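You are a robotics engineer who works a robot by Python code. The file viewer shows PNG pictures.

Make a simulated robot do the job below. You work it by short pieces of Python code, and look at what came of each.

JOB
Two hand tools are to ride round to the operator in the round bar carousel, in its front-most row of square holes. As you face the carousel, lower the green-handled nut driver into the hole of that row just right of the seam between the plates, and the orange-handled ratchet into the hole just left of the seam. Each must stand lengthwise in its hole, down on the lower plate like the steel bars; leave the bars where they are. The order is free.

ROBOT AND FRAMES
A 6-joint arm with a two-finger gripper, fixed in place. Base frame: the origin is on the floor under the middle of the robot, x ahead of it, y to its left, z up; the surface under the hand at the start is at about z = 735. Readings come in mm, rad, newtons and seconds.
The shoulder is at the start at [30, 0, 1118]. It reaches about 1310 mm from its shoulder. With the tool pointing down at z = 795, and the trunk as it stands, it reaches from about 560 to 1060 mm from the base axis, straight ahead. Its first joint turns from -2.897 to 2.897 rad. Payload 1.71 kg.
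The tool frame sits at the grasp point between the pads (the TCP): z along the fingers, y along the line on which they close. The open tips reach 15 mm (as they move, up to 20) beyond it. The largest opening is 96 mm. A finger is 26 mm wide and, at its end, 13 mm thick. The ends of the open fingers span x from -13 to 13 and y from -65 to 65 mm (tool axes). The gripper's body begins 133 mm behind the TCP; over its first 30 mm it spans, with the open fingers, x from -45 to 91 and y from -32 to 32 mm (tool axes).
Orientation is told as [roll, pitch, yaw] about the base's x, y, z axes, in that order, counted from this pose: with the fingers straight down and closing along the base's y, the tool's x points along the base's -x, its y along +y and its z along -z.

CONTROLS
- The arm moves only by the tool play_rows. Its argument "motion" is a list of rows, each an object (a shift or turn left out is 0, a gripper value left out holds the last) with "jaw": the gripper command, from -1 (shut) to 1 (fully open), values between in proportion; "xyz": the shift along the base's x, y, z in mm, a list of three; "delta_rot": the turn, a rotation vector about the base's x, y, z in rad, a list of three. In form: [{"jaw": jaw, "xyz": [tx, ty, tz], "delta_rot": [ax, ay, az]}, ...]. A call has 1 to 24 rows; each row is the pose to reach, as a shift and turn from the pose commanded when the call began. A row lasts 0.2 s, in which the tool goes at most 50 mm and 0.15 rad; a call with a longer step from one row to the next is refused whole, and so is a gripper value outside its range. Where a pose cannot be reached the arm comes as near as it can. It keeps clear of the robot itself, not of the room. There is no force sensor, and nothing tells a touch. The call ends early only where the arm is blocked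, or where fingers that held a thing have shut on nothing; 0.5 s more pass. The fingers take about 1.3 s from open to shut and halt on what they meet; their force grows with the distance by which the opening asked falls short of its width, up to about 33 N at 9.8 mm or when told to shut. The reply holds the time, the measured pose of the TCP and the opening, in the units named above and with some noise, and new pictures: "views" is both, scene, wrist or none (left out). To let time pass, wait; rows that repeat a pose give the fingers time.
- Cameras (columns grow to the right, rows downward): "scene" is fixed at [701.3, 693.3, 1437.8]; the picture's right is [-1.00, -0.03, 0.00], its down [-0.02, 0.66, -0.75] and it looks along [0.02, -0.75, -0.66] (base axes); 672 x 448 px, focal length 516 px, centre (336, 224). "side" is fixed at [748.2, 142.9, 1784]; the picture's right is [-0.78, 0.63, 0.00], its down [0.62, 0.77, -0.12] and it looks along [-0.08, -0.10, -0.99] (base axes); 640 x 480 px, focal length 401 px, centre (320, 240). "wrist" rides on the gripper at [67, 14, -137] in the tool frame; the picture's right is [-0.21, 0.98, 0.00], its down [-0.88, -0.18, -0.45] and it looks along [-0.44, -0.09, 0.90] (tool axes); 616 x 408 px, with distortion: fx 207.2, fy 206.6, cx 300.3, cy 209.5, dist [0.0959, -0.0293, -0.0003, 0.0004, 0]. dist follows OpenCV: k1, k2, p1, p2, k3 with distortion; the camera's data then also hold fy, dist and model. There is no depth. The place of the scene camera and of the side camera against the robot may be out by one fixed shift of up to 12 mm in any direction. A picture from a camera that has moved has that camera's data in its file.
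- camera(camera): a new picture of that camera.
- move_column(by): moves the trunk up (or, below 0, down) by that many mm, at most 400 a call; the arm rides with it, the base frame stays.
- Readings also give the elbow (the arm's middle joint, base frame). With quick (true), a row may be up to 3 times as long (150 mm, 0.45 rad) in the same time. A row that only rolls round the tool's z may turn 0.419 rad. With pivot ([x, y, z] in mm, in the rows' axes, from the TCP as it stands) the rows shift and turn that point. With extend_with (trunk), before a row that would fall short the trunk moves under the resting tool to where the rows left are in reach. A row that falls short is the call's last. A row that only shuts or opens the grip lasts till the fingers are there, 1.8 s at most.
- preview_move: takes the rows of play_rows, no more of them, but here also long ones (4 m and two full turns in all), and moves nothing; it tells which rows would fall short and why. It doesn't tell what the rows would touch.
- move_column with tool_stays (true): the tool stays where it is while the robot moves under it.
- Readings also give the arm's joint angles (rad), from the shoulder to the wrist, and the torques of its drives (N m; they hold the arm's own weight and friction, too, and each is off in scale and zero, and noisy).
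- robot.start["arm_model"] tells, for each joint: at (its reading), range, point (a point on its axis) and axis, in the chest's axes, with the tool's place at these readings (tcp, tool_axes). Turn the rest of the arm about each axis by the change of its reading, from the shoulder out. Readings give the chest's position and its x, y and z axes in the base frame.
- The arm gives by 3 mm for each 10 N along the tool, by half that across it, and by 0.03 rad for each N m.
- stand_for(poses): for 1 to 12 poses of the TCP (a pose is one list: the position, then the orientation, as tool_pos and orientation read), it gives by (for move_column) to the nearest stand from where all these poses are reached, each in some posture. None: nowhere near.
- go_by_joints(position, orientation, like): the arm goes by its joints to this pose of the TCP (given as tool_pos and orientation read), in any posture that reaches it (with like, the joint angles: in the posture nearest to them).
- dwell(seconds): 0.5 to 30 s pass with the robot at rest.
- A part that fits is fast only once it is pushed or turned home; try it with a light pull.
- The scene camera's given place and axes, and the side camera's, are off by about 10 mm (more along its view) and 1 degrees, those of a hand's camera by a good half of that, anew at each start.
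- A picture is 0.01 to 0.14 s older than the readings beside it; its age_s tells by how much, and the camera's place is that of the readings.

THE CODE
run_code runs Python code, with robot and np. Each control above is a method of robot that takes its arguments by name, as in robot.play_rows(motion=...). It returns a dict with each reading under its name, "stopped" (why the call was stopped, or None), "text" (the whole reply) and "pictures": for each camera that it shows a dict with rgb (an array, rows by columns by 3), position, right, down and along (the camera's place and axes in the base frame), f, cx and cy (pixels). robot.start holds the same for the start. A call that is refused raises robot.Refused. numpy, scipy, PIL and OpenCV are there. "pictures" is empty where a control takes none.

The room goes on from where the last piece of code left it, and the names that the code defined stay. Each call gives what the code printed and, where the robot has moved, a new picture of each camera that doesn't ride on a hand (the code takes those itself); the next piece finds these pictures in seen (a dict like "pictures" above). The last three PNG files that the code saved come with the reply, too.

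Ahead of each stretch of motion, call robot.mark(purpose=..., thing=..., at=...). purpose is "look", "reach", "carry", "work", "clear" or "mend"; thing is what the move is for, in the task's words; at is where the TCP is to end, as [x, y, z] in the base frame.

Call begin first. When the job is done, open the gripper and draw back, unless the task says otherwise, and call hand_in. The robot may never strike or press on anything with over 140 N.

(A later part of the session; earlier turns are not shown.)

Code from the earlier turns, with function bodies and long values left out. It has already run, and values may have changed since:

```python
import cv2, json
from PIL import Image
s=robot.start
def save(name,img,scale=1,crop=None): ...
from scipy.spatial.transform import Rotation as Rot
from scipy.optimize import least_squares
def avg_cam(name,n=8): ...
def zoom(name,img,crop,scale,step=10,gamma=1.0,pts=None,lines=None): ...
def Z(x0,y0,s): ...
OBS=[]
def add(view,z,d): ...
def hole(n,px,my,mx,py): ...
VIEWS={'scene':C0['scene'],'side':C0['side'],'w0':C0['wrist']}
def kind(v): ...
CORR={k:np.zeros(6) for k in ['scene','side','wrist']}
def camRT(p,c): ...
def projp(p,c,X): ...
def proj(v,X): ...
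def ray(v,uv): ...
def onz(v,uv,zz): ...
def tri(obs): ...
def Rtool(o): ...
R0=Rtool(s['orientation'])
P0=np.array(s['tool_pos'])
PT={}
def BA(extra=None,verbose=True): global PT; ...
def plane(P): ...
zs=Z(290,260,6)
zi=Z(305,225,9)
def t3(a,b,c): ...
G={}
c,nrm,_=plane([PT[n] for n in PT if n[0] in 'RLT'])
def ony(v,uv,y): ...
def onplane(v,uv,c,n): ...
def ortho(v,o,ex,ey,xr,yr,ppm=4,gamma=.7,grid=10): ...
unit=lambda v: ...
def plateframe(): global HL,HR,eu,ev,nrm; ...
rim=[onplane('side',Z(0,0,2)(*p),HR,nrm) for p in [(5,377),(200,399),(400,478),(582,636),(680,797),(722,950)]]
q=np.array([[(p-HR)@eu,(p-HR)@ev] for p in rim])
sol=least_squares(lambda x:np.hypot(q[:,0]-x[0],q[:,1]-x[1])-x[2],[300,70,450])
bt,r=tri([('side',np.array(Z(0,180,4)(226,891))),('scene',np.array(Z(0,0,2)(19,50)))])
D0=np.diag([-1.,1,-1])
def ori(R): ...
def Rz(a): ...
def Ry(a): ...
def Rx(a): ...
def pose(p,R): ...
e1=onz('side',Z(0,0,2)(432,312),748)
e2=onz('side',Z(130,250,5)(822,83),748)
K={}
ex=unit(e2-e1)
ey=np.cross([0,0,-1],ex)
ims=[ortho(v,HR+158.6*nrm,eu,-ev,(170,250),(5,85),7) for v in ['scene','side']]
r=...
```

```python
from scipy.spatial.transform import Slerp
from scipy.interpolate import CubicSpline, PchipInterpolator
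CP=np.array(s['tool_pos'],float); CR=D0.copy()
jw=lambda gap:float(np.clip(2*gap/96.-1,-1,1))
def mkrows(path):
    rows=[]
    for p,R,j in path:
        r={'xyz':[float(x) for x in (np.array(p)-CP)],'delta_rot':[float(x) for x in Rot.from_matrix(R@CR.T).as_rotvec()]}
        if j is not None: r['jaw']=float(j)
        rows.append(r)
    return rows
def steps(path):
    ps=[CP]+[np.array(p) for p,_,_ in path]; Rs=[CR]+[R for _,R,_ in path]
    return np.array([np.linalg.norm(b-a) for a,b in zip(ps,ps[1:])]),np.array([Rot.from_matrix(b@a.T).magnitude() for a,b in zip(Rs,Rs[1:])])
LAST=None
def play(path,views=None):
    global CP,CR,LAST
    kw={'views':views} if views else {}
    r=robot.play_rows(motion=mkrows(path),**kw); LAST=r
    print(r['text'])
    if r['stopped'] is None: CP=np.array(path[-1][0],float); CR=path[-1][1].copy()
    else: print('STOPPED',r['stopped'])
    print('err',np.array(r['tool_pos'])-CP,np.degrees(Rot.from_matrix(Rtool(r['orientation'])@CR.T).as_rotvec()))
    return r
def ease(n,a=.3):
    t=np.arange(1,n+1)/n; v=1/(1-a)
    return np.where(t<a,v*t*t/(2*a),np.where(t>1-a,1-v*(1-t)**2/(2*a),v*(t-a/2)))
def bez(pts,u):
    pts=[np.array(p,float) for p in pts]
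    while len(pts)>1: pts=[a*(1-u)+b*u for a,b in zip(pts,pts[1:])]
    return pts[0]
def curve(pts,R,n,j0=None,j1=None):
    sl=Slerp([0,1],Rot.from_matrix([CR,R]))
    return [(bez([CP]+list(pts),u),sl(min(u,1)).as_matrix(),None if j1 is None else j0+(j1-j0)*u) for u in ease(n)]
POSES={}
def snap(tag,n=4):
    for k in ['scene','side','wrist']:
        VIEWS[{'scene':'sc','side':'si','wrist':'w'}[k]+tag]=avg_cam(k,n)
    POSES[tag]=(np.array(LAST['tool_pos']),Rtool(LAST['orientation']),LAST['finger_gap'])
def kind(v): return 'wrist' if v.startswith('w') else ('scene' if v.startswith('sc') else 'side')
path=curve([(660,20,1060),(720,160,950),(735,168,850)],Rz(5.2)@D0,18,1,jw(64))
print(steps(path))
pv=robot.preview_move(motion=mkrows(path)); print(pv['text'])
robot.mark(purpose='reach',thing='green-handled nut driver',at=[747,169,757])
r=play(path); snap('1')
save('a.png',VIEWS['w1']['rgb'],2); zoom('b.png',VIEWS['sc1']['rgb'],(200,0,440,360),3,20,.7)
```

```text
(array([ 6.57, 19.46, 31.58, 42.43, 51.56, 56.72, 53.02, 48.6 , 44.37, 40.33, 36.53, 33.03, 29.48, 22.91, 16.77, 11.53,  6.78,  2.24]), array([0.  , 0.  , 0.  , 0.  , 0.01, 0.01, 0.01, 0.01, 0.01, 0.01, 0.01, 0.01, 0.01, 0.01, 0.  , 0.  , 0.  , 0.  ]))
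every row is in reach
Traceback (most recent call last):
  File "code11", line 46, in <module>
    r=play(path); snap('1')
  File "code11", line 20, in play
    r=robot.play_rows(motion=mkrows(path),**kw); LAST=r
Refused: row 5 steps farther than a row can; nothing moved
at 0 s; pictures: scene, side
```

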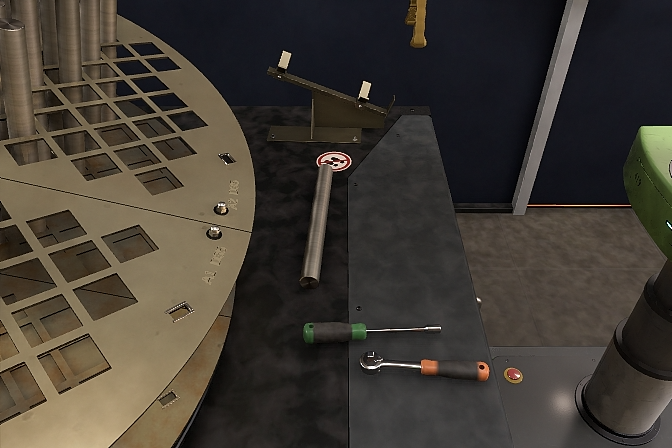

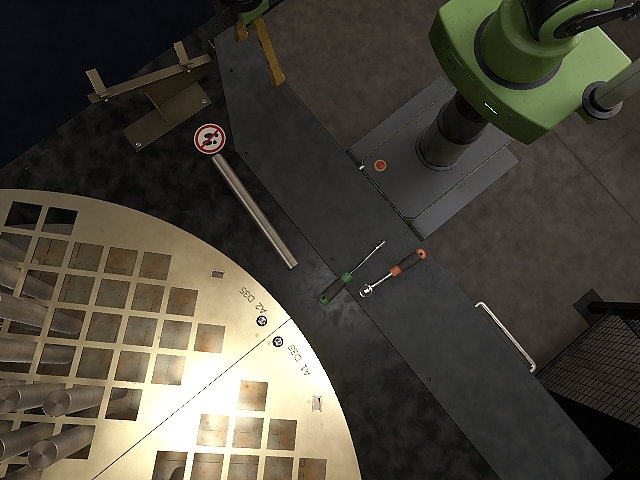

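```python
path=curve([(660,20,1060),(720,160,950),(735,168,850)],Rz(5.2)@D0,22,1,jw(64))
print(steps(path)[0].max())
robot.mark(purpose='reach',thing='green-handled nut driver',at=[747,169,757])
r=play(path); snap('1')
save('a.png',VIEWS['w1']['rgb'],2); zoom('b.png',VIEWS['sc1']['rgb'],(200,0,440,360),3,20,.7)
```

```text
46.4810213506331
clock: 5.3
tool_pos: [734.0, 168.4, 852.4]
orientation: [0.003, 0.003, 0.09]
finger_gap: 64.1
joint angles: [-0.239, 0.737, 0.0, 2.512, 0.0, 1.559, 0.15]
joint torques: [-1.3, -39.15, 1.05, -12.57, 0.13, -0.22, -0.27]
elbow: [353.7, 78.8, 1488.1]
joints allow a turn about the tool's z of: [2.793, -3.142]
trunk travel left (down, up): [-285.0, 105.0]
chest position: [18.5, 0.9, 1117.9]
chest axes: [[0.9999, -0.0002, -0.0157], [0.0002, 1.0, 0.0], [0.0157, 0.0, 0.9999]]
err [-1.   0.4  2.4] [ 0.16  0.19 -0.04]
at 5 s; pictures: scene, side, a.png, b.png
```

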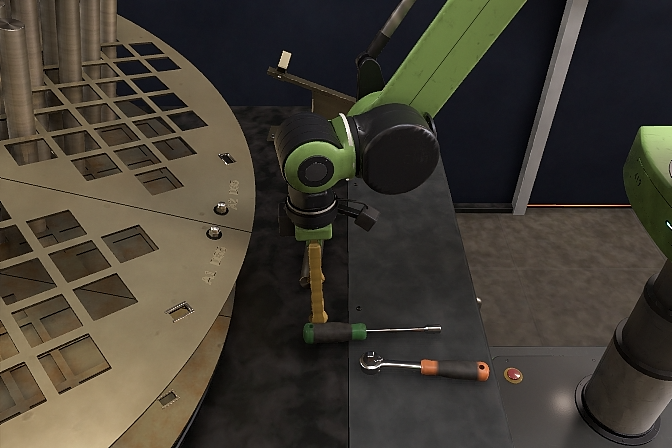

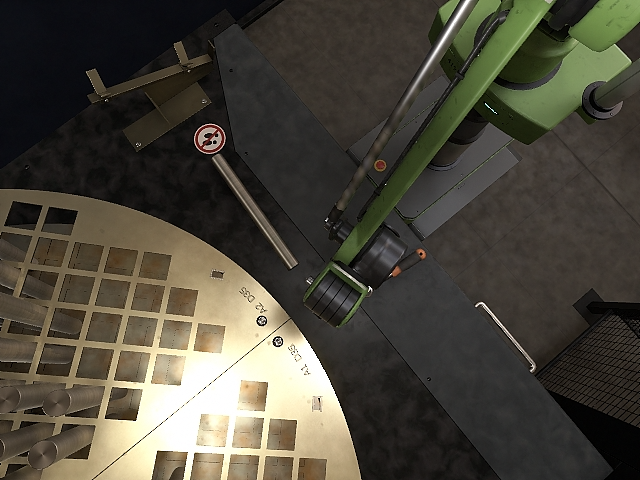

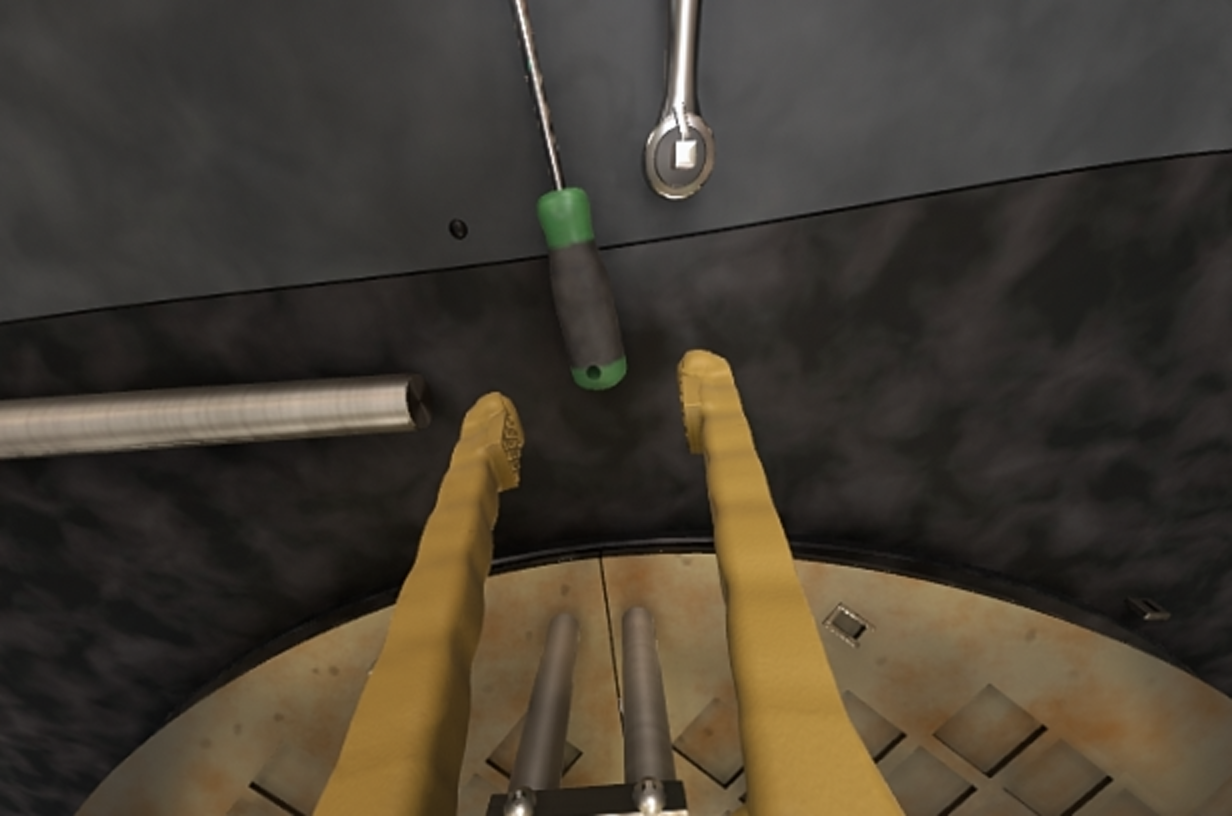

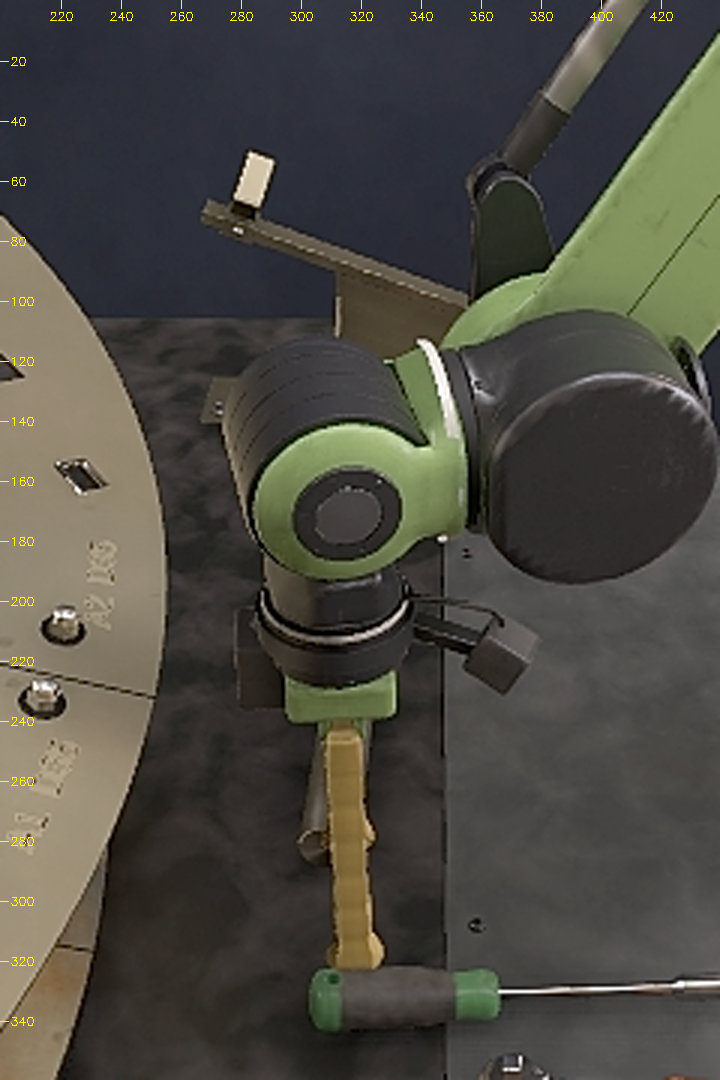

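```python
zoom('a.png',VIEWS['w1']['rgb'],(190,40,380,230),6,20,.7)
zoom('b.png',VIEWS['w1']['rgb'],(230,260,570,408),4,20,.8)
zoom('c.png',VIEWS['sc1']['rgb'],(280,260,370,350),10,10,.8)
for i in range(3):
    p=robot.camera(camera='wrist'); print(p['pictures']['wrist']['position'],p['pictures']['wrist']['along']*1000,[k for k in p])
```

```text
[667.2 175.2 990.8] [ 437.8  -50.8 -897.6] ['stopped', 'text', 'taken', 'pictures']
[667.2 175.2 990.8] [ 437.8  -50.8 -897.6] ['stopped', 'text', 'taken', 'pictures']
[667.2 175.2 990.8] [ 437.8  -50.8 -897.6] ['stopped', 'text', 'taken', 'pictures']
at 5 s; pictures: a.png, b.png, c.png
```

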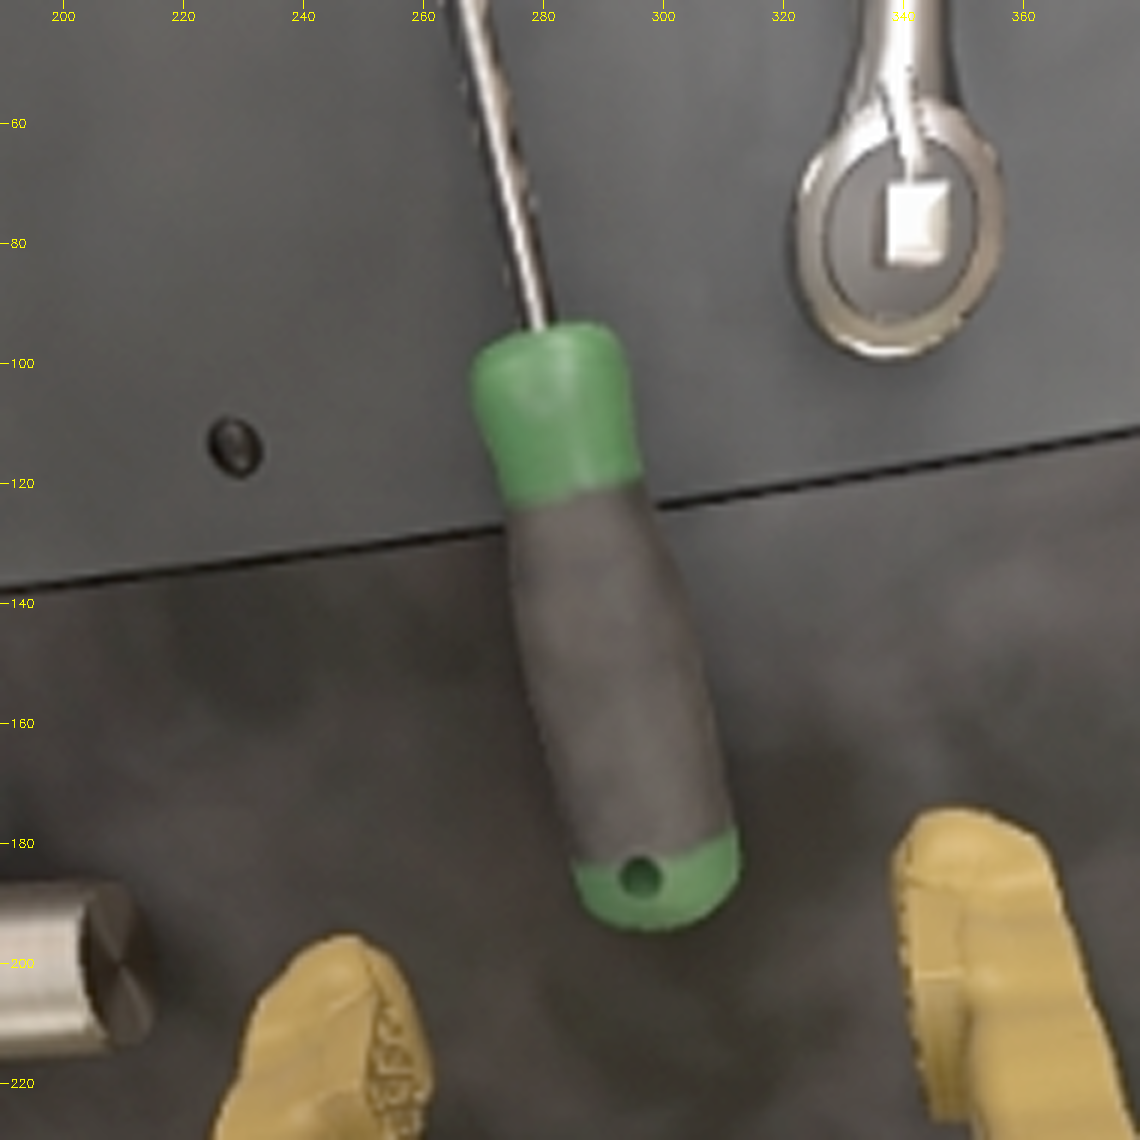

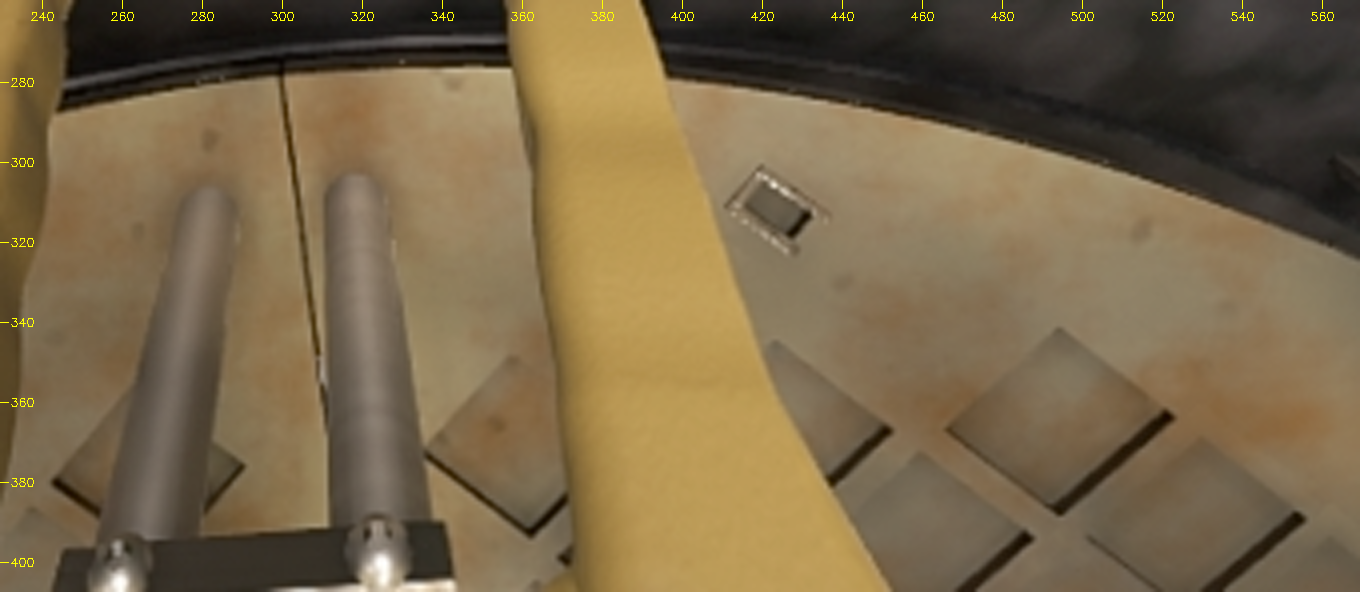

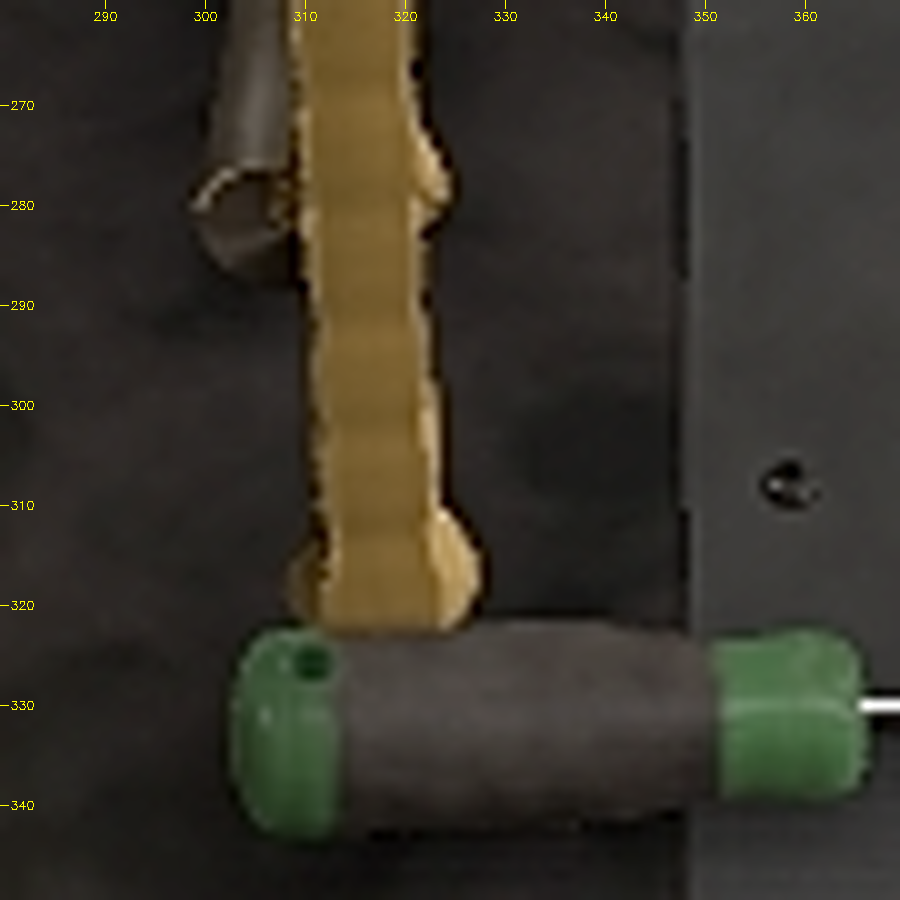

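```python
add('w1',Z(190,40,6),dict(S1=(235,447),gh=(641,877),drive=(918,221),barend=(118,966)))
add('scene',zs,dict(drive=(485,565),barend=(118,137)))
add('side',zi,dict(drive=(549,594)))
add('w1',Z(230,260,4),{'low_seam':(282,74),'low_slotL':(777,211),'pL_mx':(512,354),'pL_my':(425,455),'pL_px':(531,537),'pR_my':(52,482),'pR_py':(246,466),'pL2_mx':(775,341),'pL2_py':(893,431),
  'pL5_mx':(1058,327),'pL5_my':(947,428),'pL5_px':(1058,516),'pL5_py':(1175,416)})
GRID={'R':(0,0,-1),'L':(0,0,1),'R2':(0,2,-1),'L2':(0,2,1),'R3':(2,0,-1),'L3':(2,0,1),'R4':(1,1,-1),'L4':(1,1,1),'L5':(1,5,1)}
CAR=np.array([963.2,152,998.8,0,-0.287,0,36.25,44.6,67.8,197.3])
def carpt(n,c):
    low=n.startswith('p'); h,k=n.lstrip('p').split('_'); i,j,sg=GRID[h]
    d={'px':(1,0),'mx':(-1,0),'py':(0,1),'my':(0,-1),'c':(0,0)}[k]
    q=np.array([i*c[7]+d[0]*c[6],sg*(c[8]+j*c[7])+d[1]*c[6],-c[9]*low])
    return c[:3]+Rot.from_rotvec(c[3:6]).apply(q)
iscar=lambda n:'_' in n and n.lstrip('p').split('_')[0] in GRID
for v,n,uv in OBS:
    if v=='w1' and iscar(n):
        X=onplane(v,uv,HR-197.3*nrm,nrm); print(n,(X-HL)@eu,(X-HL)@ev)
    elif v=='w1' and n in PT: print(n,proj(v,PT[n])[0]-uv,onz(v,uv,PT[n][2])-PT[n])
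P1,R1,g1=POSES['1']
for q in [(0,49,12),(0,45,17),(13,40,10),(-13,40,10),(13,-38,10)]: print(q,proj('sc1',P1+R1@np.array(q)))
```

```text
S1 [ 1.56 -3.4 ] [ 2.98 -2.63  0.  ]
gh [ 2.32 -2.86] [ 3.04 -3.06  0.  ]
low_seam [ 2.23 -0.57] [ 0.62 -3.19  0.  ]
low_slotL [ 2.41 -2.91] [ 5.39 -2.51  0.  ]
pL_mx -33.9498402901189 -3.8465140852135145
pL_my 2.933455683054668 -38.476582063747855
pL_px 37.61325028633771 -4.394728010196153
pR_my 1.6098445744723335 -175.13311666564795
pR_py 2.201366540898471 -103.37319786904173
pL2_mx -33.8059234829244 84.34012702682773
pL2_py 2.0199230434986806 120.37258092578345
pL5_mx -34.322268801782776 172.7832523022672
pL5_my 1.6949544786065867 137.60174757416755
pL5_px 37.82034921562444 172.36001351290952
pL5_py 1.343726768407983 208.85416739894592
(0, 49, 12) [[316.77 321.57]]
(0, 45, 17) [[316.77 321.57]]
(13, 40, 10) [[325.22 315.35]]
(-13, 40, 10) [[307.69 316.44]]
(13, -38, 10) [[322.56 277.03]]
at 5 s; pictures: none, as the robot has not moved
```

```python
POSES['0']=(P0,R0,96.2)
VC={}
def corr(v): return CORR[kind(v)]+VC.get(v,0)
def proj(v,X): return projp(VIEWS[v],corr(v),X)
def ray(v,uv):
    p=VIEWS[v]; R,t=camRT(p,corr(v))
    if 'dist' in p:
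        Kk=np.array([[p['f'],0,p['cx']],[0,p['fy'],p['cy']],[0,0,1]])
        xy=cv2.undistortPointsIter(np.array(uv,float).reshape(1,1,2),Kk,np.array(p['dist']),None,None,(3,100,1e-9)).ravel()
    else: xy=[(uv[0]-p['cx']+.5)/p['f'],(uv[1]-p['cy']+.5)/p['f']]
    d=R@np.array([xy[0],xy[1],1]); return t,d/np.linalg.norm(d)
FIX=[('scene',P0+R0@np.array([0,57,12]),np.array(Z(250,0,6)(1011,272)),np.array([.6,2.])),
     ('scene',P0+R0@np.array([0,-52,13]),np.array(Z(250,0,6)(972,140)),np.array([1.,2.])),
     ('side',P0+R0@np.array([0,60,10]),np.array(Z(110,0,6)(1018,490)),2.5),
     ('scene',P1+R1@np.array([0,46,14]),np.array(Z(280,260,10)(385,625)),np.array([.6,1.8]))]
def BA(verbose=False):
    global PT,CAR,nrm,eu,ev,HR,HL
    names=[n for n in sorted({n for _,n,_ in OBS}) if sum(m==n for _,m,_ in OBS)>1 and not iscar(n)]
    cn=sorted({n for _,n,_ in OBS if iscar(n)})
    idx={n:i for i,n in enumerate(names+cn)}
    X0=np.array([tri([(v,uv) for v,m,uv in OBS if m==n])[0] for n in names])
    ks=['scene','side','wrist']; byv={}
    for v,n,uv in OBS:
        if n in idx: byv.setdefault(v,[]).append((idx[n],uv))
    byv={v:(np.array([a for a,b in l]),np.array([b for a,b in l])) for v,l in byv.items()}
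    wv=[v for v in byv if kind(v)=='wrist']; o1=18+6*len(wv); o2=o1+10
    def res(x):
        c={k:x[6*i:6*i+6] for i,k in enumerate(ks+wv)}; car=x[o1:o2]
        X=np.vstack([x[o2:].reshape(-1,3),[carpt(n,car) for n in cn]]); r=[]
        for v,(ii,uv) in byv.items(): r+=list(((projp(VIEWS[v],c[kind(v)]+(c[v] if v in wv else 0),X[ii])-uv)/0.3).ravel())
        for v,P,uv,sg in FIX: r+=list((projp(VIEWS[v],c[kind(v)],P)[0]-uv)/sg)
        for k in ks: r+=list(c[k]/(np.array([9,9,12,.012,.012,.012]) if k!='wrist' else np.array([3.5,3.5,5,.007,.007,.007])))
        for v in wv: r+=list(c[v]/np.array([.6,.6,.6,.002,.002,.002]))
        for a in ['S2','S3','K1','K2']: r.append((X[idx[a]][2]-X[idx['S1']][2])/1.5)
        return np.array(r)
    x0=np.r_[np.concatenate([CORR[k] for k in ks]+[VC.get(v,np.zeros(6)) for v in wv]),CAR,X0.ravel()]
    sol=least_squares(res,x0,x_scale=np.r_[np.tile([1,1,1,.001,.001,.001],4+len(wv)),np.ones(4+X0.size)],loss='soft_l1',f_scale=2)
    x=sol.x; sd=np.sqrt(np.diag(np.linalg.pinv(sol.jac.T@sol.jac)))
    for i,k in enumerate(ks+wv):
        (CORR if k in ks else VC)[k]=x[6*i:6*i+6]; print(k,x[6*i:6*i+3],np.degrees(x[6*i+3:6*i+6]),'sd',sd[6*i:6*i+3],np.degrees(sd[6*i+3:6*i+6]))
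    CAR=x[o1:o2]; print('CAR',CAR[:3],np.degrees(CAR[3:6]),CAR[6:],'sd',sd[o1:o2])
    PT={n:x[o2:].reshape(-1,3)[i] for i,n in enumerate(names)}; PT.update({n:carpt(n,CAR) for n in cn})
    eu,ev,nrm=Rot.from_rotvec(CAR[3:6]).as_matrix().T; HR=carpt('R_c',CAR); HL=carpt('L_c',CAR)
    print('cost',sol.cost,len(sol.fun)-len(x0),'HR',HR,'HL',HL)
    for n in names:
        if verbose or n in ['S1','gh','oh','drive','barend','sign','T_seam']: print(n,PT[n],'sd',sd[o2+3*idx[n]:o2+3+3*idx[n]])
    for v,n,uv in OBS:
        if n in PT and np.linalg.norm(proj(v,PT[n])[0]-uv)>.9: print('res',v,n,proj(v,PT[n])[0]-uv)
BA()
def remeasure():
  for n,a,b,c in [('g_butt',(77,440),(141,697),(306,908)),('g_neck',(460,426),(406,441),None),('g_tip',(909,412),(711,144),None),
   ('o_butt',(1199,670),(1083,236),None),('o_neck',(784,641),(778,440),(555,405)),('o_headc',(483,616),(549,592),(478,632)),('o_end',(418,612),(497,626),None)]:
    G[n],r=t3(a,b,c); print(n,G[n],r)
remeasure()
ims=[ortho(v,[0,0,749],[1,0,0],[0,-1,0],(600,780),(-200,-135),6) for v in ['w1','side','scene']]
Image.fromarray(np.vstack(ims)).save('a.png')
```

```text
scene [ 24.96  -0.68 -44.61] [ 0.22 -0.93  0.75] sd [4.49 3.15 5.59] [0.13 0.3  0.16]
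side [  6.57  -2.78 -30.57] [-0.38  0.17 -1.01] sd [4.84 4.21 4.17] [0.17 0.27 0.19]
wrist [-13.1   -4.6    3.14] [-0.41  1.31  0.44] sd [4.45 1.73 2.8 ] [0.3  0.26 0.26]
w0 [ 1.31  0.64 -0.7 ] [-0.24 -0.26 -0.32] sd [1.06 0.69 0.72] [0.17 0.21 0.22]
w1 [-2.33 -0.82  0.77] [0.17 5.53 0.69] sd [1.79 0.75 0.75] [0.15 0.27 0.24]
CAR [ 973.89  166.33 1002.4 ] [  0.65 -17.57   0.82] [ 37.62  45.89  70.45 209.71] sd [1.65 4.89 3.41 0.   0.01 0.   0.17 0.21 0.33 1.79]
cost 1115.9789889678814 208 HR [ 975.     95.89 1001.77] HL [ 972.78  236.76 1003.03]
S1 [668.08 111.66 720.94] sd [1.36 4.59 3.55]
T_seam [827.57 164.54 956.89] sd [1.26 4.67 3.26]
barend [758.34  70.65 743.95] sd [1.69 4.86 4.3 ]
drive [646.1  230.49 750.73] sd [1.36 4.6  3.55]
gh [748.64 178.01 754.36] sd [1.27 4.7  3.59]
oh [471.3  247.36 743.6 ] sd [1.57 4.51 3.71]
sign [ 729.01 -370.55  718.01] sd [2.49 4.96 3.81]
res w0 R2_px [0.94 0.38]
res w0 R2_py [ 0.93 -0.04]
res w0 L_my [-0.97 -0.16]
res w0 low_slotL [5.69 0.19]
res scene low_seam [1.13 0.43]
res w1 gh [1.94 0.28]
res scene drive [1.4  0.02]
res scene barend [0.86 0.53]
res side drive [ 0.33 -1.96]
res w1 low_seam [0.15 1.2 ]
res w1 low_slotL [-0.31 -5.17]
res w1 pL_mx [-2.85 -6.25]
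res w1 pL_my [-2.34 -5.14]
res w1 pL_px [-2.53 -7.92]
res w1 pR_my [-1.02  6.05]
res w1 pL2_mx [-10.06 -11.81]
res w1 pL2_py [-14.08 -15.73]
res w1 pL5_mx [7.54 5.83]
res w1 pL5_my [12.39  5.11]
res w1 pL5_px [ 7.39 -0.38]
res w1 pL5_py [0.83 0.69]
g_butt [763.19 184.6  742.53] [array([0.4, 0. ]), array([-0.1,  0.1]), array([-0.1,  0.1])]
g_neck [654.15 173.56 736.68] [array([-0.,  0.]), array([ 0., -0.])]
g_tip [523.55 160.12 728.04] [array([-0.5,  0.1]), array([ 0.3, -0.2])]
o_butt [456.24 250.26 736.11] [array([ 0.6, -0.1]), array([-0.3,  0.2])]
o_neck [565.87 241.18 731.96] [array([0.6, 0.3]), array([-0.3, -0.1]), array([0.2, 0.3])]
o_headc [648.76 234.74 733.16] [array([-0.1, -0.1]), array([-0.2,  0.1]), array([ 0.3, -0.4])]
o_end [666.46 233.34 732.3 ] [array([-0.,  0.]), array([ 0., -0.])]
at 5 s; pictures: a.png
```

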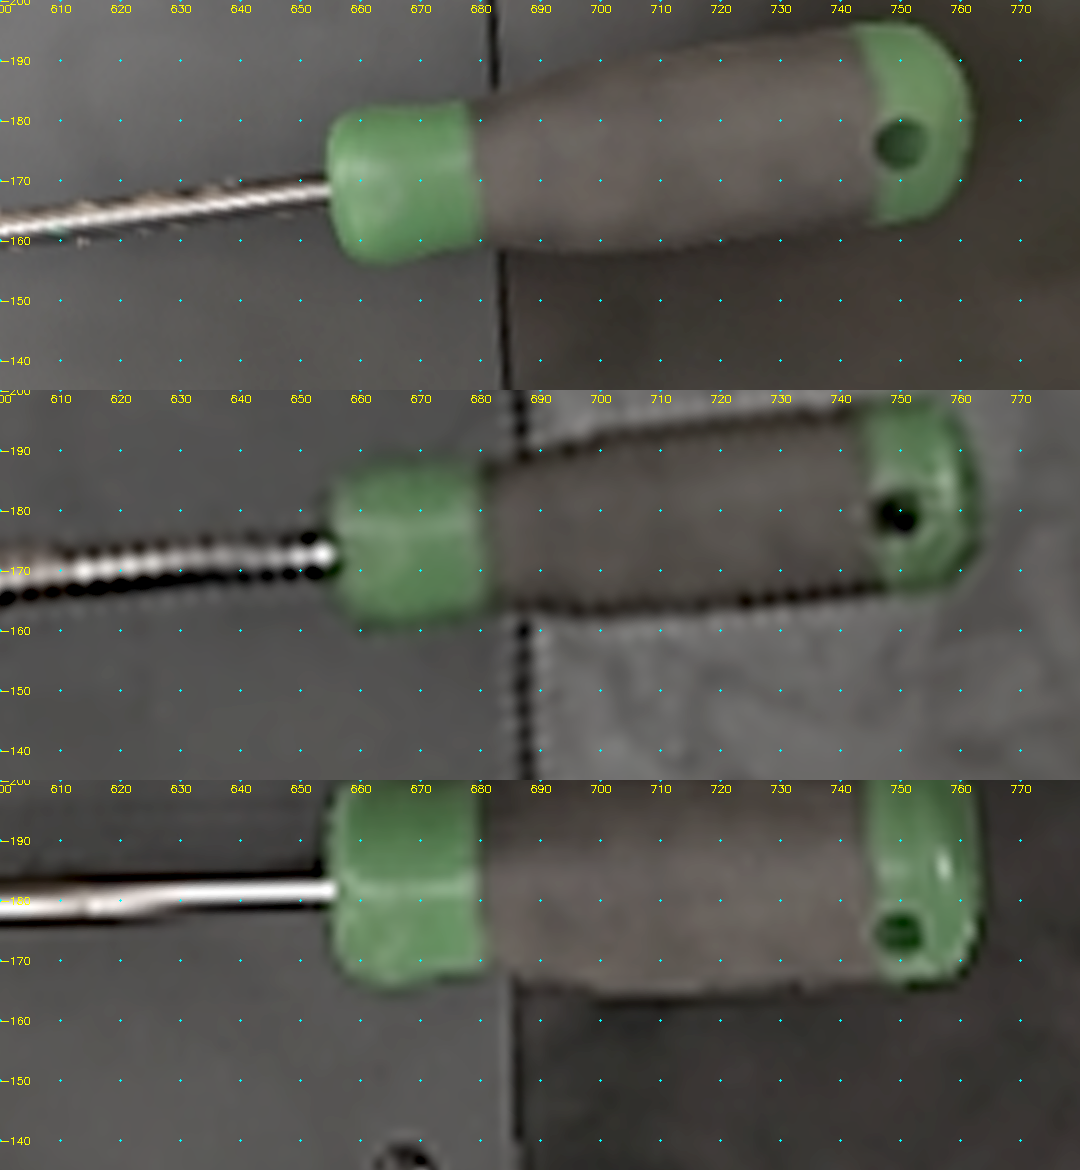

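```python
GRID['L5']=(0,4,1)
VC={}; CORR={k:np.zeros(6) for k in CORR}; CAR=np.array([963.2,152,998.8,0,-0.287,0,36.25,44.6,67.8,197.3])
BA(); remeasure()
ims=[ortho(v,[0,0,G['g_butt'][2]-1],[1,0,0],[0,-1,0],(600,780),(-200,-135),6) for v in ['w1','side','scene']]
Image.fromarray(np.vstack(ims)).save('a.png')
```

```text
scene [10.74 -3.18 -4.95] [0.77 0.11 0.95] sd [3.47 2.17 3.14] [0.1  0.24 0.13]
side [0.85 0.22 0.77] [ 0.35  0.19 -0.09] sd [3.8  2.73 2.7 ] [0.13 0.23 0.14]
wrist [ 1.29 -0.92  4.41] [-0.   -0.28  0.52] sd [2.45 1.34 2.19] [0.24 0.14 0.17]
w0 [0.03 0.22 0.1 ] [-0.02 -0.06  0.1 ] sd [0.59 0.58 0.58] [0.1  0.09 0.09]
w1 [ 0.01 -0.25 -0.04] [ 0.02  0.03 -0.06] sd [0.58 0.58 0.57] [0.1  0.09 0.09]
CAR [964.   149.03 999.57] [  0.07 -16.57   0.02] [ 36.11  44.35  67.62 197.37] sd [1.   2.73 2.64 0.   0.   0.   0.09 0.1  0.16 0.8 ]
cost 56.88102850175655 208 HR [964.04  81.41 999.49] HL [963.96 216.65 999.65]
S1 [666.67  98.83 733.55] sd [1.02 2.54 2.53]
T_seam [823.34 149.21 957.16] sd [0.87 2.58 2.49]
barend [755.9   54.06 751.63] sd [1.17 2.87 3.1 ]
drive [651.03 216.61 764.74] sd [0.89 2.48 2.65]
gh [746.32 162.34 763.78] sd [0.91 2.54 2.58]
oh [480.79 232.61 755.55] sd [0.99 2.49 2.71]
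sign [ 718.49 -366.74  732.57] sd [1.94 2.91 2.81]
res scene low_seam [1.04 0.51]
res w1 pL_my [-1.17 -0.56]
g_butt [759.91 167.26 751.38] [array([0.5, 0. ]), array([-0.1,  0.2]), array([-0.1,  0.2])]
g_neck [654.97 158.22 746.77] [array([ 0.1, -0. ]), array([-0.,  0.])]
g_tip [529.22 147.19 739.66] [array([-0.4,  0. ]), array([ 0.2, -0.2])]
o_butt [466.04 234.92 747.24] [array([ 0.8, -0.1]), array([-0.4,  0.3])]
o_neck [571.23 224.74 743.1 ] [array([0.7, 0.2]), array([-0.2, -0. ]), array([0. , 0.4])]
o_headc [650.69 217.2  743.25] [array([ 0. , -0.1]), array([-0.2,  0.2]), array([ 0.2, -0.4])]
o_end [667.68 215.46 742.01] [array([ 0.1, -0. ]), array([-0.,  0.])]
at 5 s; pictures: a.png
```

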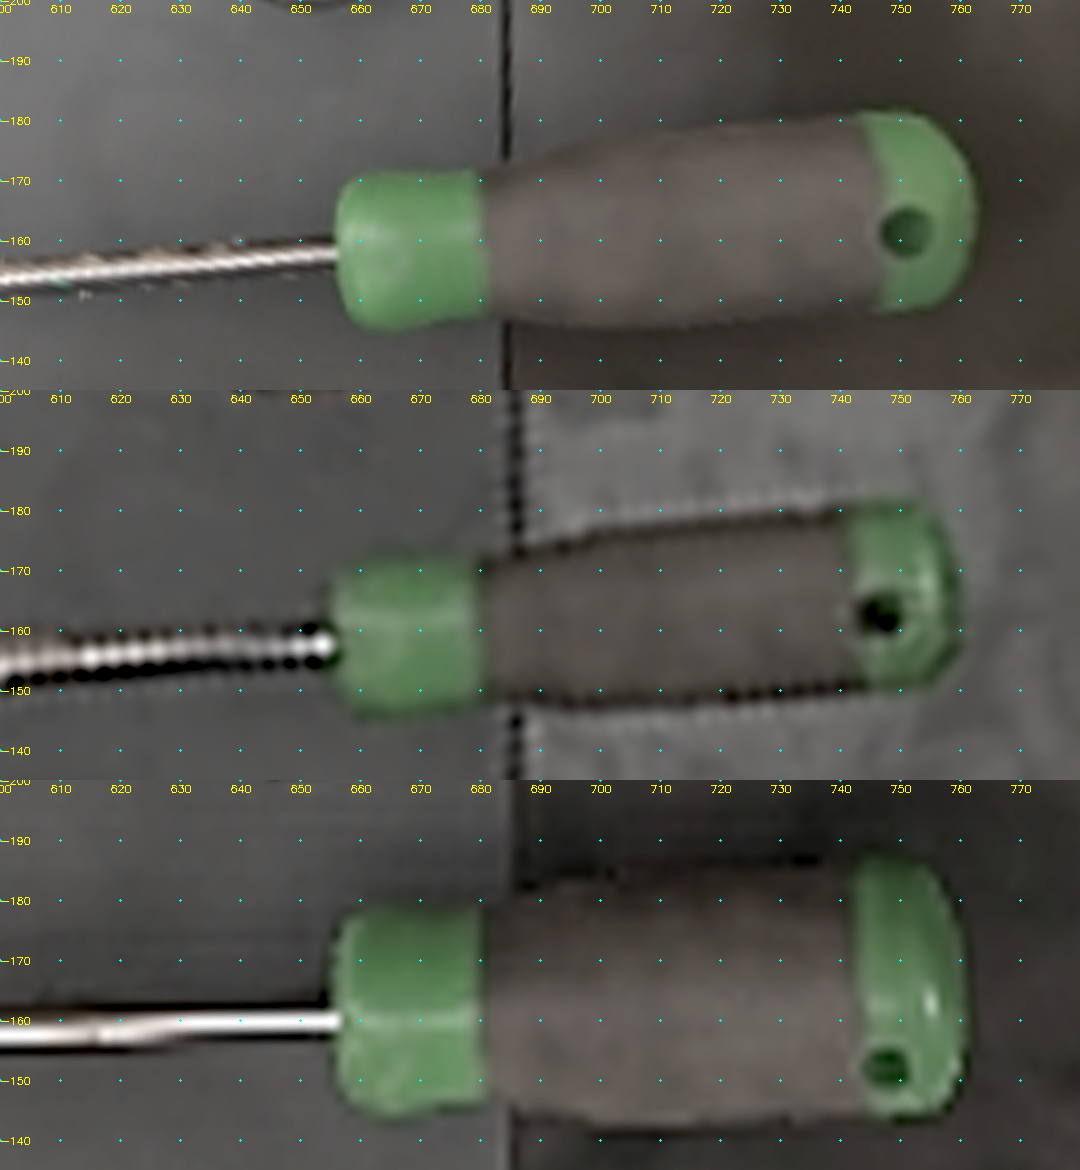

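```python
zoom('a.png',VIEWS['w1']['rgb'],(210,165,385,260),7,20,.9)
zoom('b.png',VIEWS['w0']['rgb'],(200,160,400,260),7,20,.9)
zoom('c.png',VIEWS['scene']['rgb'],(390,0,445,55),16,10,.7)
```

```text
at 5 s; pictures: a.png, b.png, c.png
```

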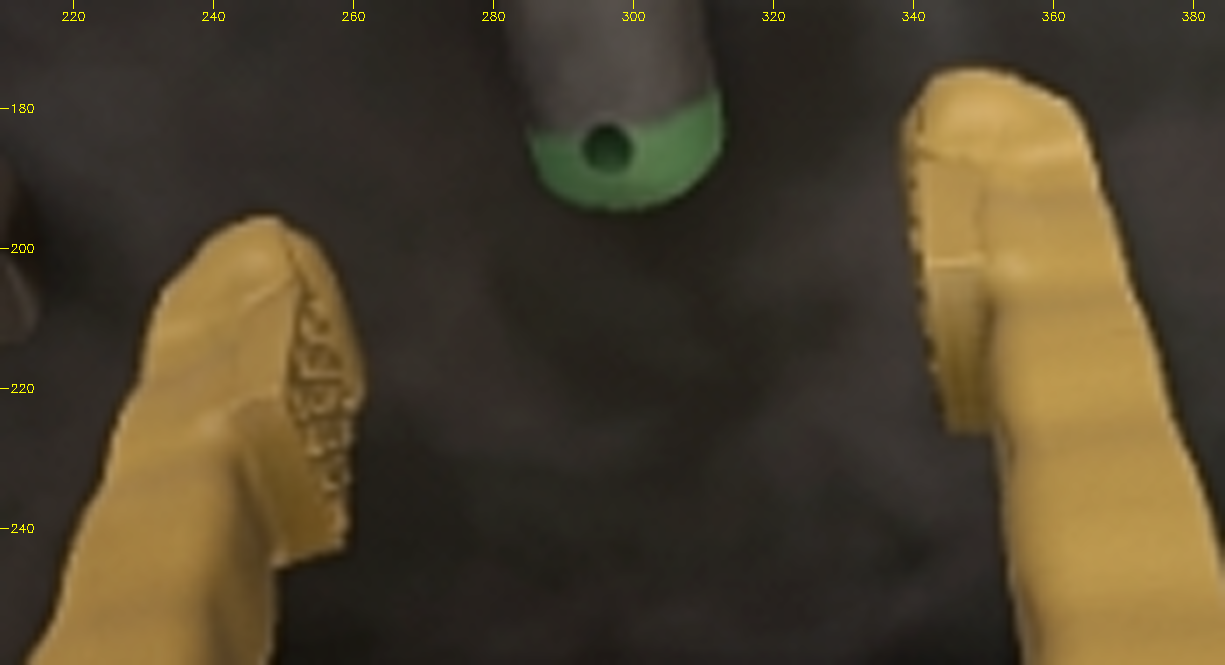

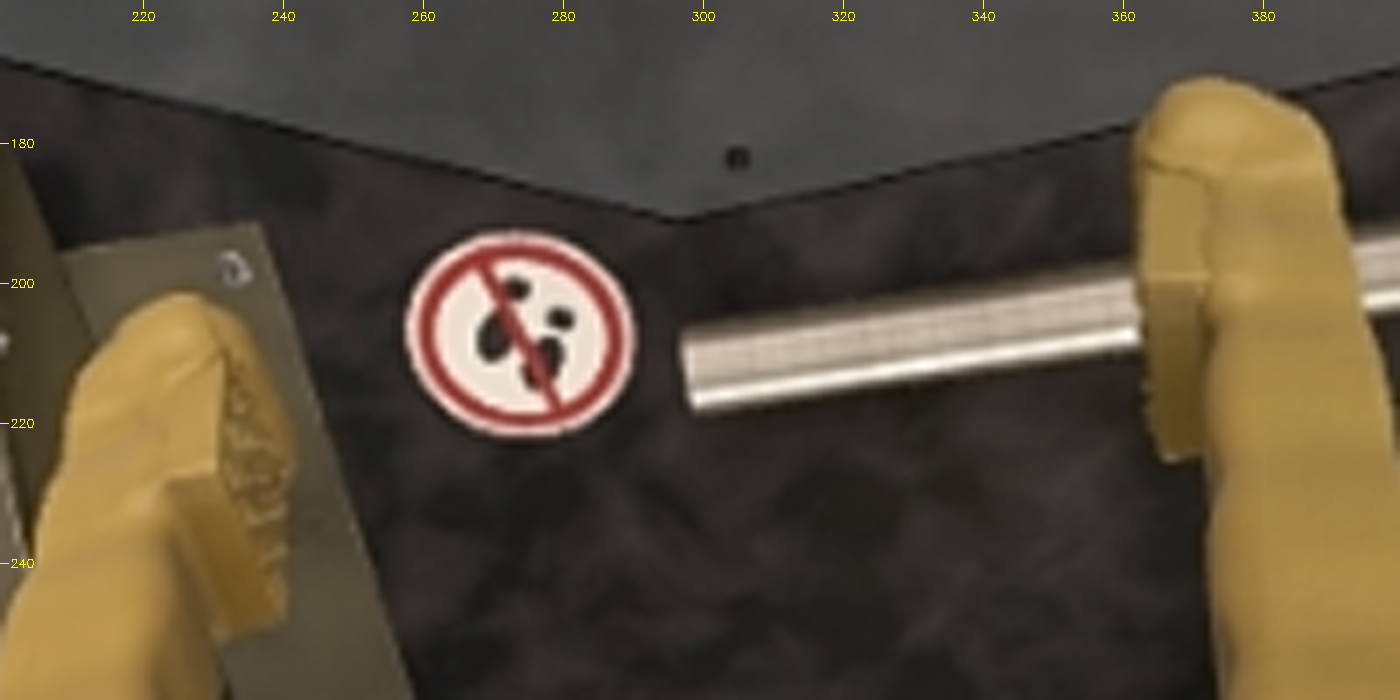

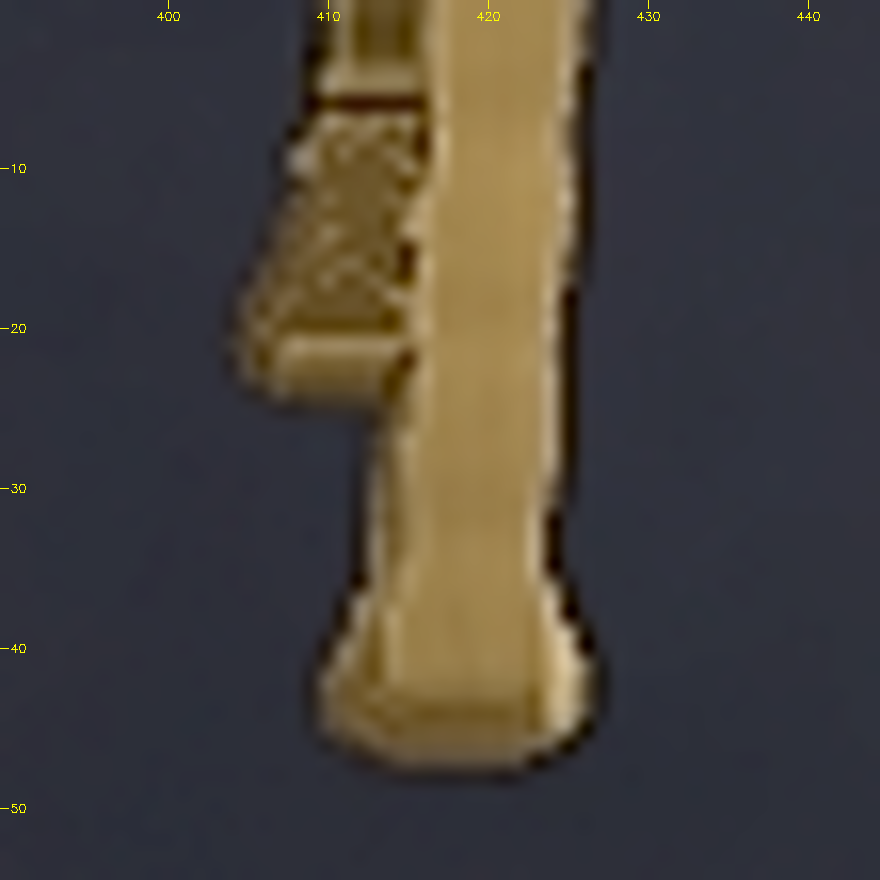

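```python
PADS=[('w1','1',Z(210,165,7),[(283,396),(345,548),(925,264),(946,433)]),('w0','0',Z(200,160,7),[(217,473),(283,621),(1143,279),(1162,461)])]
SG=np.array([[1,-1,1],[-1,-1,1],[1,1,1],[-1,1,1]])
def padres(c,abc,e):
    v,tag,z,px=e; P,R,g=POSES[tag]
    return (projp(VIEWS[v],c,P+(SG*abc)@R.T)-np.array([z(*p) for p in px])).ravel()
for e in PADS:
    so=least_squares(lambda x:padres(CORR['wrist'],x,e),[7,30,-15]); print(so.x,so.fun)
    P,R,g=POSES[e[1]]; p=VIEWS[e[0]]; print((p['position']-P)@R,1000*p['along']@R,1000*p['right']@R)
import inspect
def BA(verbose=False):
    global PT,CAR,nrm,eu,ev,HR,HL
    names=[n for n in sorted({n for _,n,_ in OBS}) if sum(m==n for _,m,_ in OBS)>1 and not iscar(n)]
    cn=sorted({n for _,n,_ in OBS if iscar(n)})
    idx={n:i for i,n in enumerate(names+cn)}
    X0=np.array([tri([(v,uv) for v,m,uv in OBS if m==n])[0] for n in names])
    ks=['scene','side','wrist']; byv={}
    for v,n,uv in OBS:
        if n in idx: byv.setdefault(v,[]).append((idx[n],uv))
    byv={v:(np.array([a for a,b in l]),np.array([b for a,b in l])) for v,l in byv.items()}
    wv=[v for v in byv if kind(v)=='wrist']; o1=18+6*len(wv); o2=o1+10; o3=o2+X0.size
    def res(x):
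        c={k:x[6*i:6*i+6] for i,k in enumerate(ks+wv)}; car=x[o1:o2]
        X=np.vstack([x[o2:o3].reshape(-1,3),[carpt(n,car) for n in cn]]); r=[]
        for v,(ii,uv) in byv.items(): r+=list(((projp(VIEWS[v],c[kind(v)]+(c[v] if v in wv else 0),X[ii])-uv)/0.3).ravel())
        for v,P,uv,sg in FIX: r+=list((projp(VIEWS[v],c[kind(v)],P)[0]-uv)/sg)
        for k in ks: r+=list(c[k]/(np.array([9,9,12,.012,.012,.012]) if k!='wrist' else np.array([3.5,3.5,5,.007,.007,.007])))
        for v in wv: r+=list(c[v]/np.array([.6,.6,.6,.002,.002,.002]))
        for a in ['S2','S3','K1','K2']: r.append((X[idx[a]][2]-X[idx['S1']][2])/1.5)
        for e,abc in zip(PADS,x[o3:].reshape(-1,3)): r+=list(padres(c['wrist'],abc,e)/.6)
        return np.array(r)
    x0=np.r_[np.concatenate([CORR[k] for k in ks]+[VC.get(v,np.zeros(6)) for v in wv]),CAR,X0.ravel(),np.tile([7,35,-15],len(PADS))]
    xs=np.ones(len(x0)); xs[:o1+6]=np.tile([1,1,1,.001,.001,.001],4+len(wv))
    sol=least_squares(res,x0,x_scale=xs,loss='soft_l1',f_scale=2)
    x=sol.x; sd=np.sqrt(np.diag(np.linalg.pinv(sol.jac.T@sol.jac)))
    for i,k in enumerate(ks+wv):
        (CORR if k in ks else VC)[k]=x[6*i:6*i+6]; print(k,x[6*i:6*i+3],np.degrees(x[6*i+3:6*i+6]),'sd',sd[6*i:6*i+3],np.degrees(sd[6*i+3:6*i+6]))
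    CAR=x[o1:o2]; print('CAR',CAR[:3],np.degrees(CAR[3:6]),CAR[6:],'sd',sd[o1:o2]); print('pads',x[o3:])
    PT={n:x[o2:o3].reshape(-1,3)[i] for i,n in enumerate(names)}; PT.update({n:carpt(n,CAR) for n in cn})
    eu,ev,nrm=Rot.from_rotvec(CAR[3:6]).as_matrix().T; HR=carpt('R_c',CAR); HL=carpt('L_c',CAR)
    print('cost',sol.cost,len(sol.fun)-len(x0),'HR',HR,'HL',HL)
    for n in names:
        if verbose or n in ['S1','gh','oh','drive','barend','sign','T_seam']: print(n,PT[n],'sd',sd[o2+3*idx[n]:o2+3+3*idx[n]])
    for v,n,uv in OBS:
        if n in PT and np.linalg.norm(proj(v,PT[n])[0]-uv)>.9: print('res',v,n,proj(v,PT[n])[0]-uv)
BA(); remeasure()
for v,P,uv,sg in FIX: print(proj(v,P)[0]-uv)
ims=[ortho(v,[0,0,G['g_butt'][2]-1.5],[1,0,0],[0,-1,0],(600,780),(-200,-135),6) for v in ['w1','side','scene']]
Image.fromarray(np.vstack(ims)).save('a.png')
```

```text
[  8.64  28.67 -19.84] [ 3.31 -0.47  2.67 -0.06  2.6   0.27  3.1   0.2 ]
[  66.33   13.19 -138.16] [-434.15  -92.63  896.03] [-208.54  978.02    0.21]
[  8.77  41.25 -21.64] [ 0.13 -0.98  0.23  0.09  0.47  0.9   0.17 -0.04]
[  66.75   14.79 -138.55] [-435.09  -91.37  895.76] [-204.82  978.91    0.42]
scene [ 9.01 -3.35 -5.72] [0.73 0.24 0.93] sd [3.06 2.08 2.07] [0.1  0.21 0.12]
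side [-0.1   1.37  0.48] [ 0.39  0.3  -0.02] sd [3.26 2.1  2.39] [0.13 0.21 0.12]
wrist [ 2.38 -0.94  3.9 ] [ 0.08 -0.31  0.64] sd [0.41 1.28 1.81] [0.22 0.13 0.14]
w0 [0.05 0.22 0.09] [-0.01 -0.04  0.06] sd [0.59 0.57 0.57] [0.1  0.09 0.09]
w1 [-0.05 -0.11  0.02] [ 0.01  0.04 -0.08] sd [0.58 0.56 0.57] [0.1  0.09 0.09]
CAR [964.09 149.51 999.53] [  0.08 -16.47  -0.07] [ 36.1   44.34  67.6  197.19] sd [0.98 1.02 2.23 0.   0.   0.   0.09 0.1  0.16 0.8 ]
pads [  8.65  28.92 -19.46   8.82  41.71 -21.21]
cost 75.23031331680943 218 HR [964.03  81.91 999.42] HL [964.15 217.11 999.64]
S1 [666.28  99.94 734.  ] sd [1.   0.8  2.08]
T_seam [823.38 149.93 957.37] sd [0.85 0.87 2.07]
barend [755.45  55.01 751.92] sd [1.13 1.39 2.71]
drive [650.88 217.71 765.4 ] sd [0.89 0.82 2.19]
gh [746.06 163.3  764.17] sd [0.91 0.81 2.13]
oh [480.7  233.91 756.45] sd [1.   1.06 2.22]
sign [ 717.41 -365.6   732.74] sd [1.73 1.28 2.42]
res scene low_seam [1.03 0.51]
res w1 pL_my [-1.18 -0.56]
g_butt [759.64 168.19 751.77] [array([0.5, 0. ]), array([-0.1,  0.2]), array([-0.1,  0.2])]
g_neck [654.7  159.31 747.35] [array([ 0.1, -0. ]), array([-0.,  0.])]
g_tip [528.96 148.48 740.46] [array([-0.4,  0. ]), array([ 0.2, -0.2])]
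o_butt [465.94 236.26 748.19] [array([ 0.8, -0.1]), array([-0.4,  0.3])]
o_neck [571.08 225.93 743.85] [array([0.7, 0.2]), array([-0.2, -0. ]), array([0. , 0.4])]
o_headc [650.51 218.27 743.86] [array([ 0. , -0.1]), array([-0.3,  0.2]), array([ 0.2, -0.4])]
o_end [667.49 216.52 742.6 ] [array([ 0.1, -0. ]), array([-0.,  0.])]
[-0.46 -0.04]
[0.   0.31]
[-0.14  0.19]
[ 0.21 -0.07]
at 5 s; pictures: a.png
```

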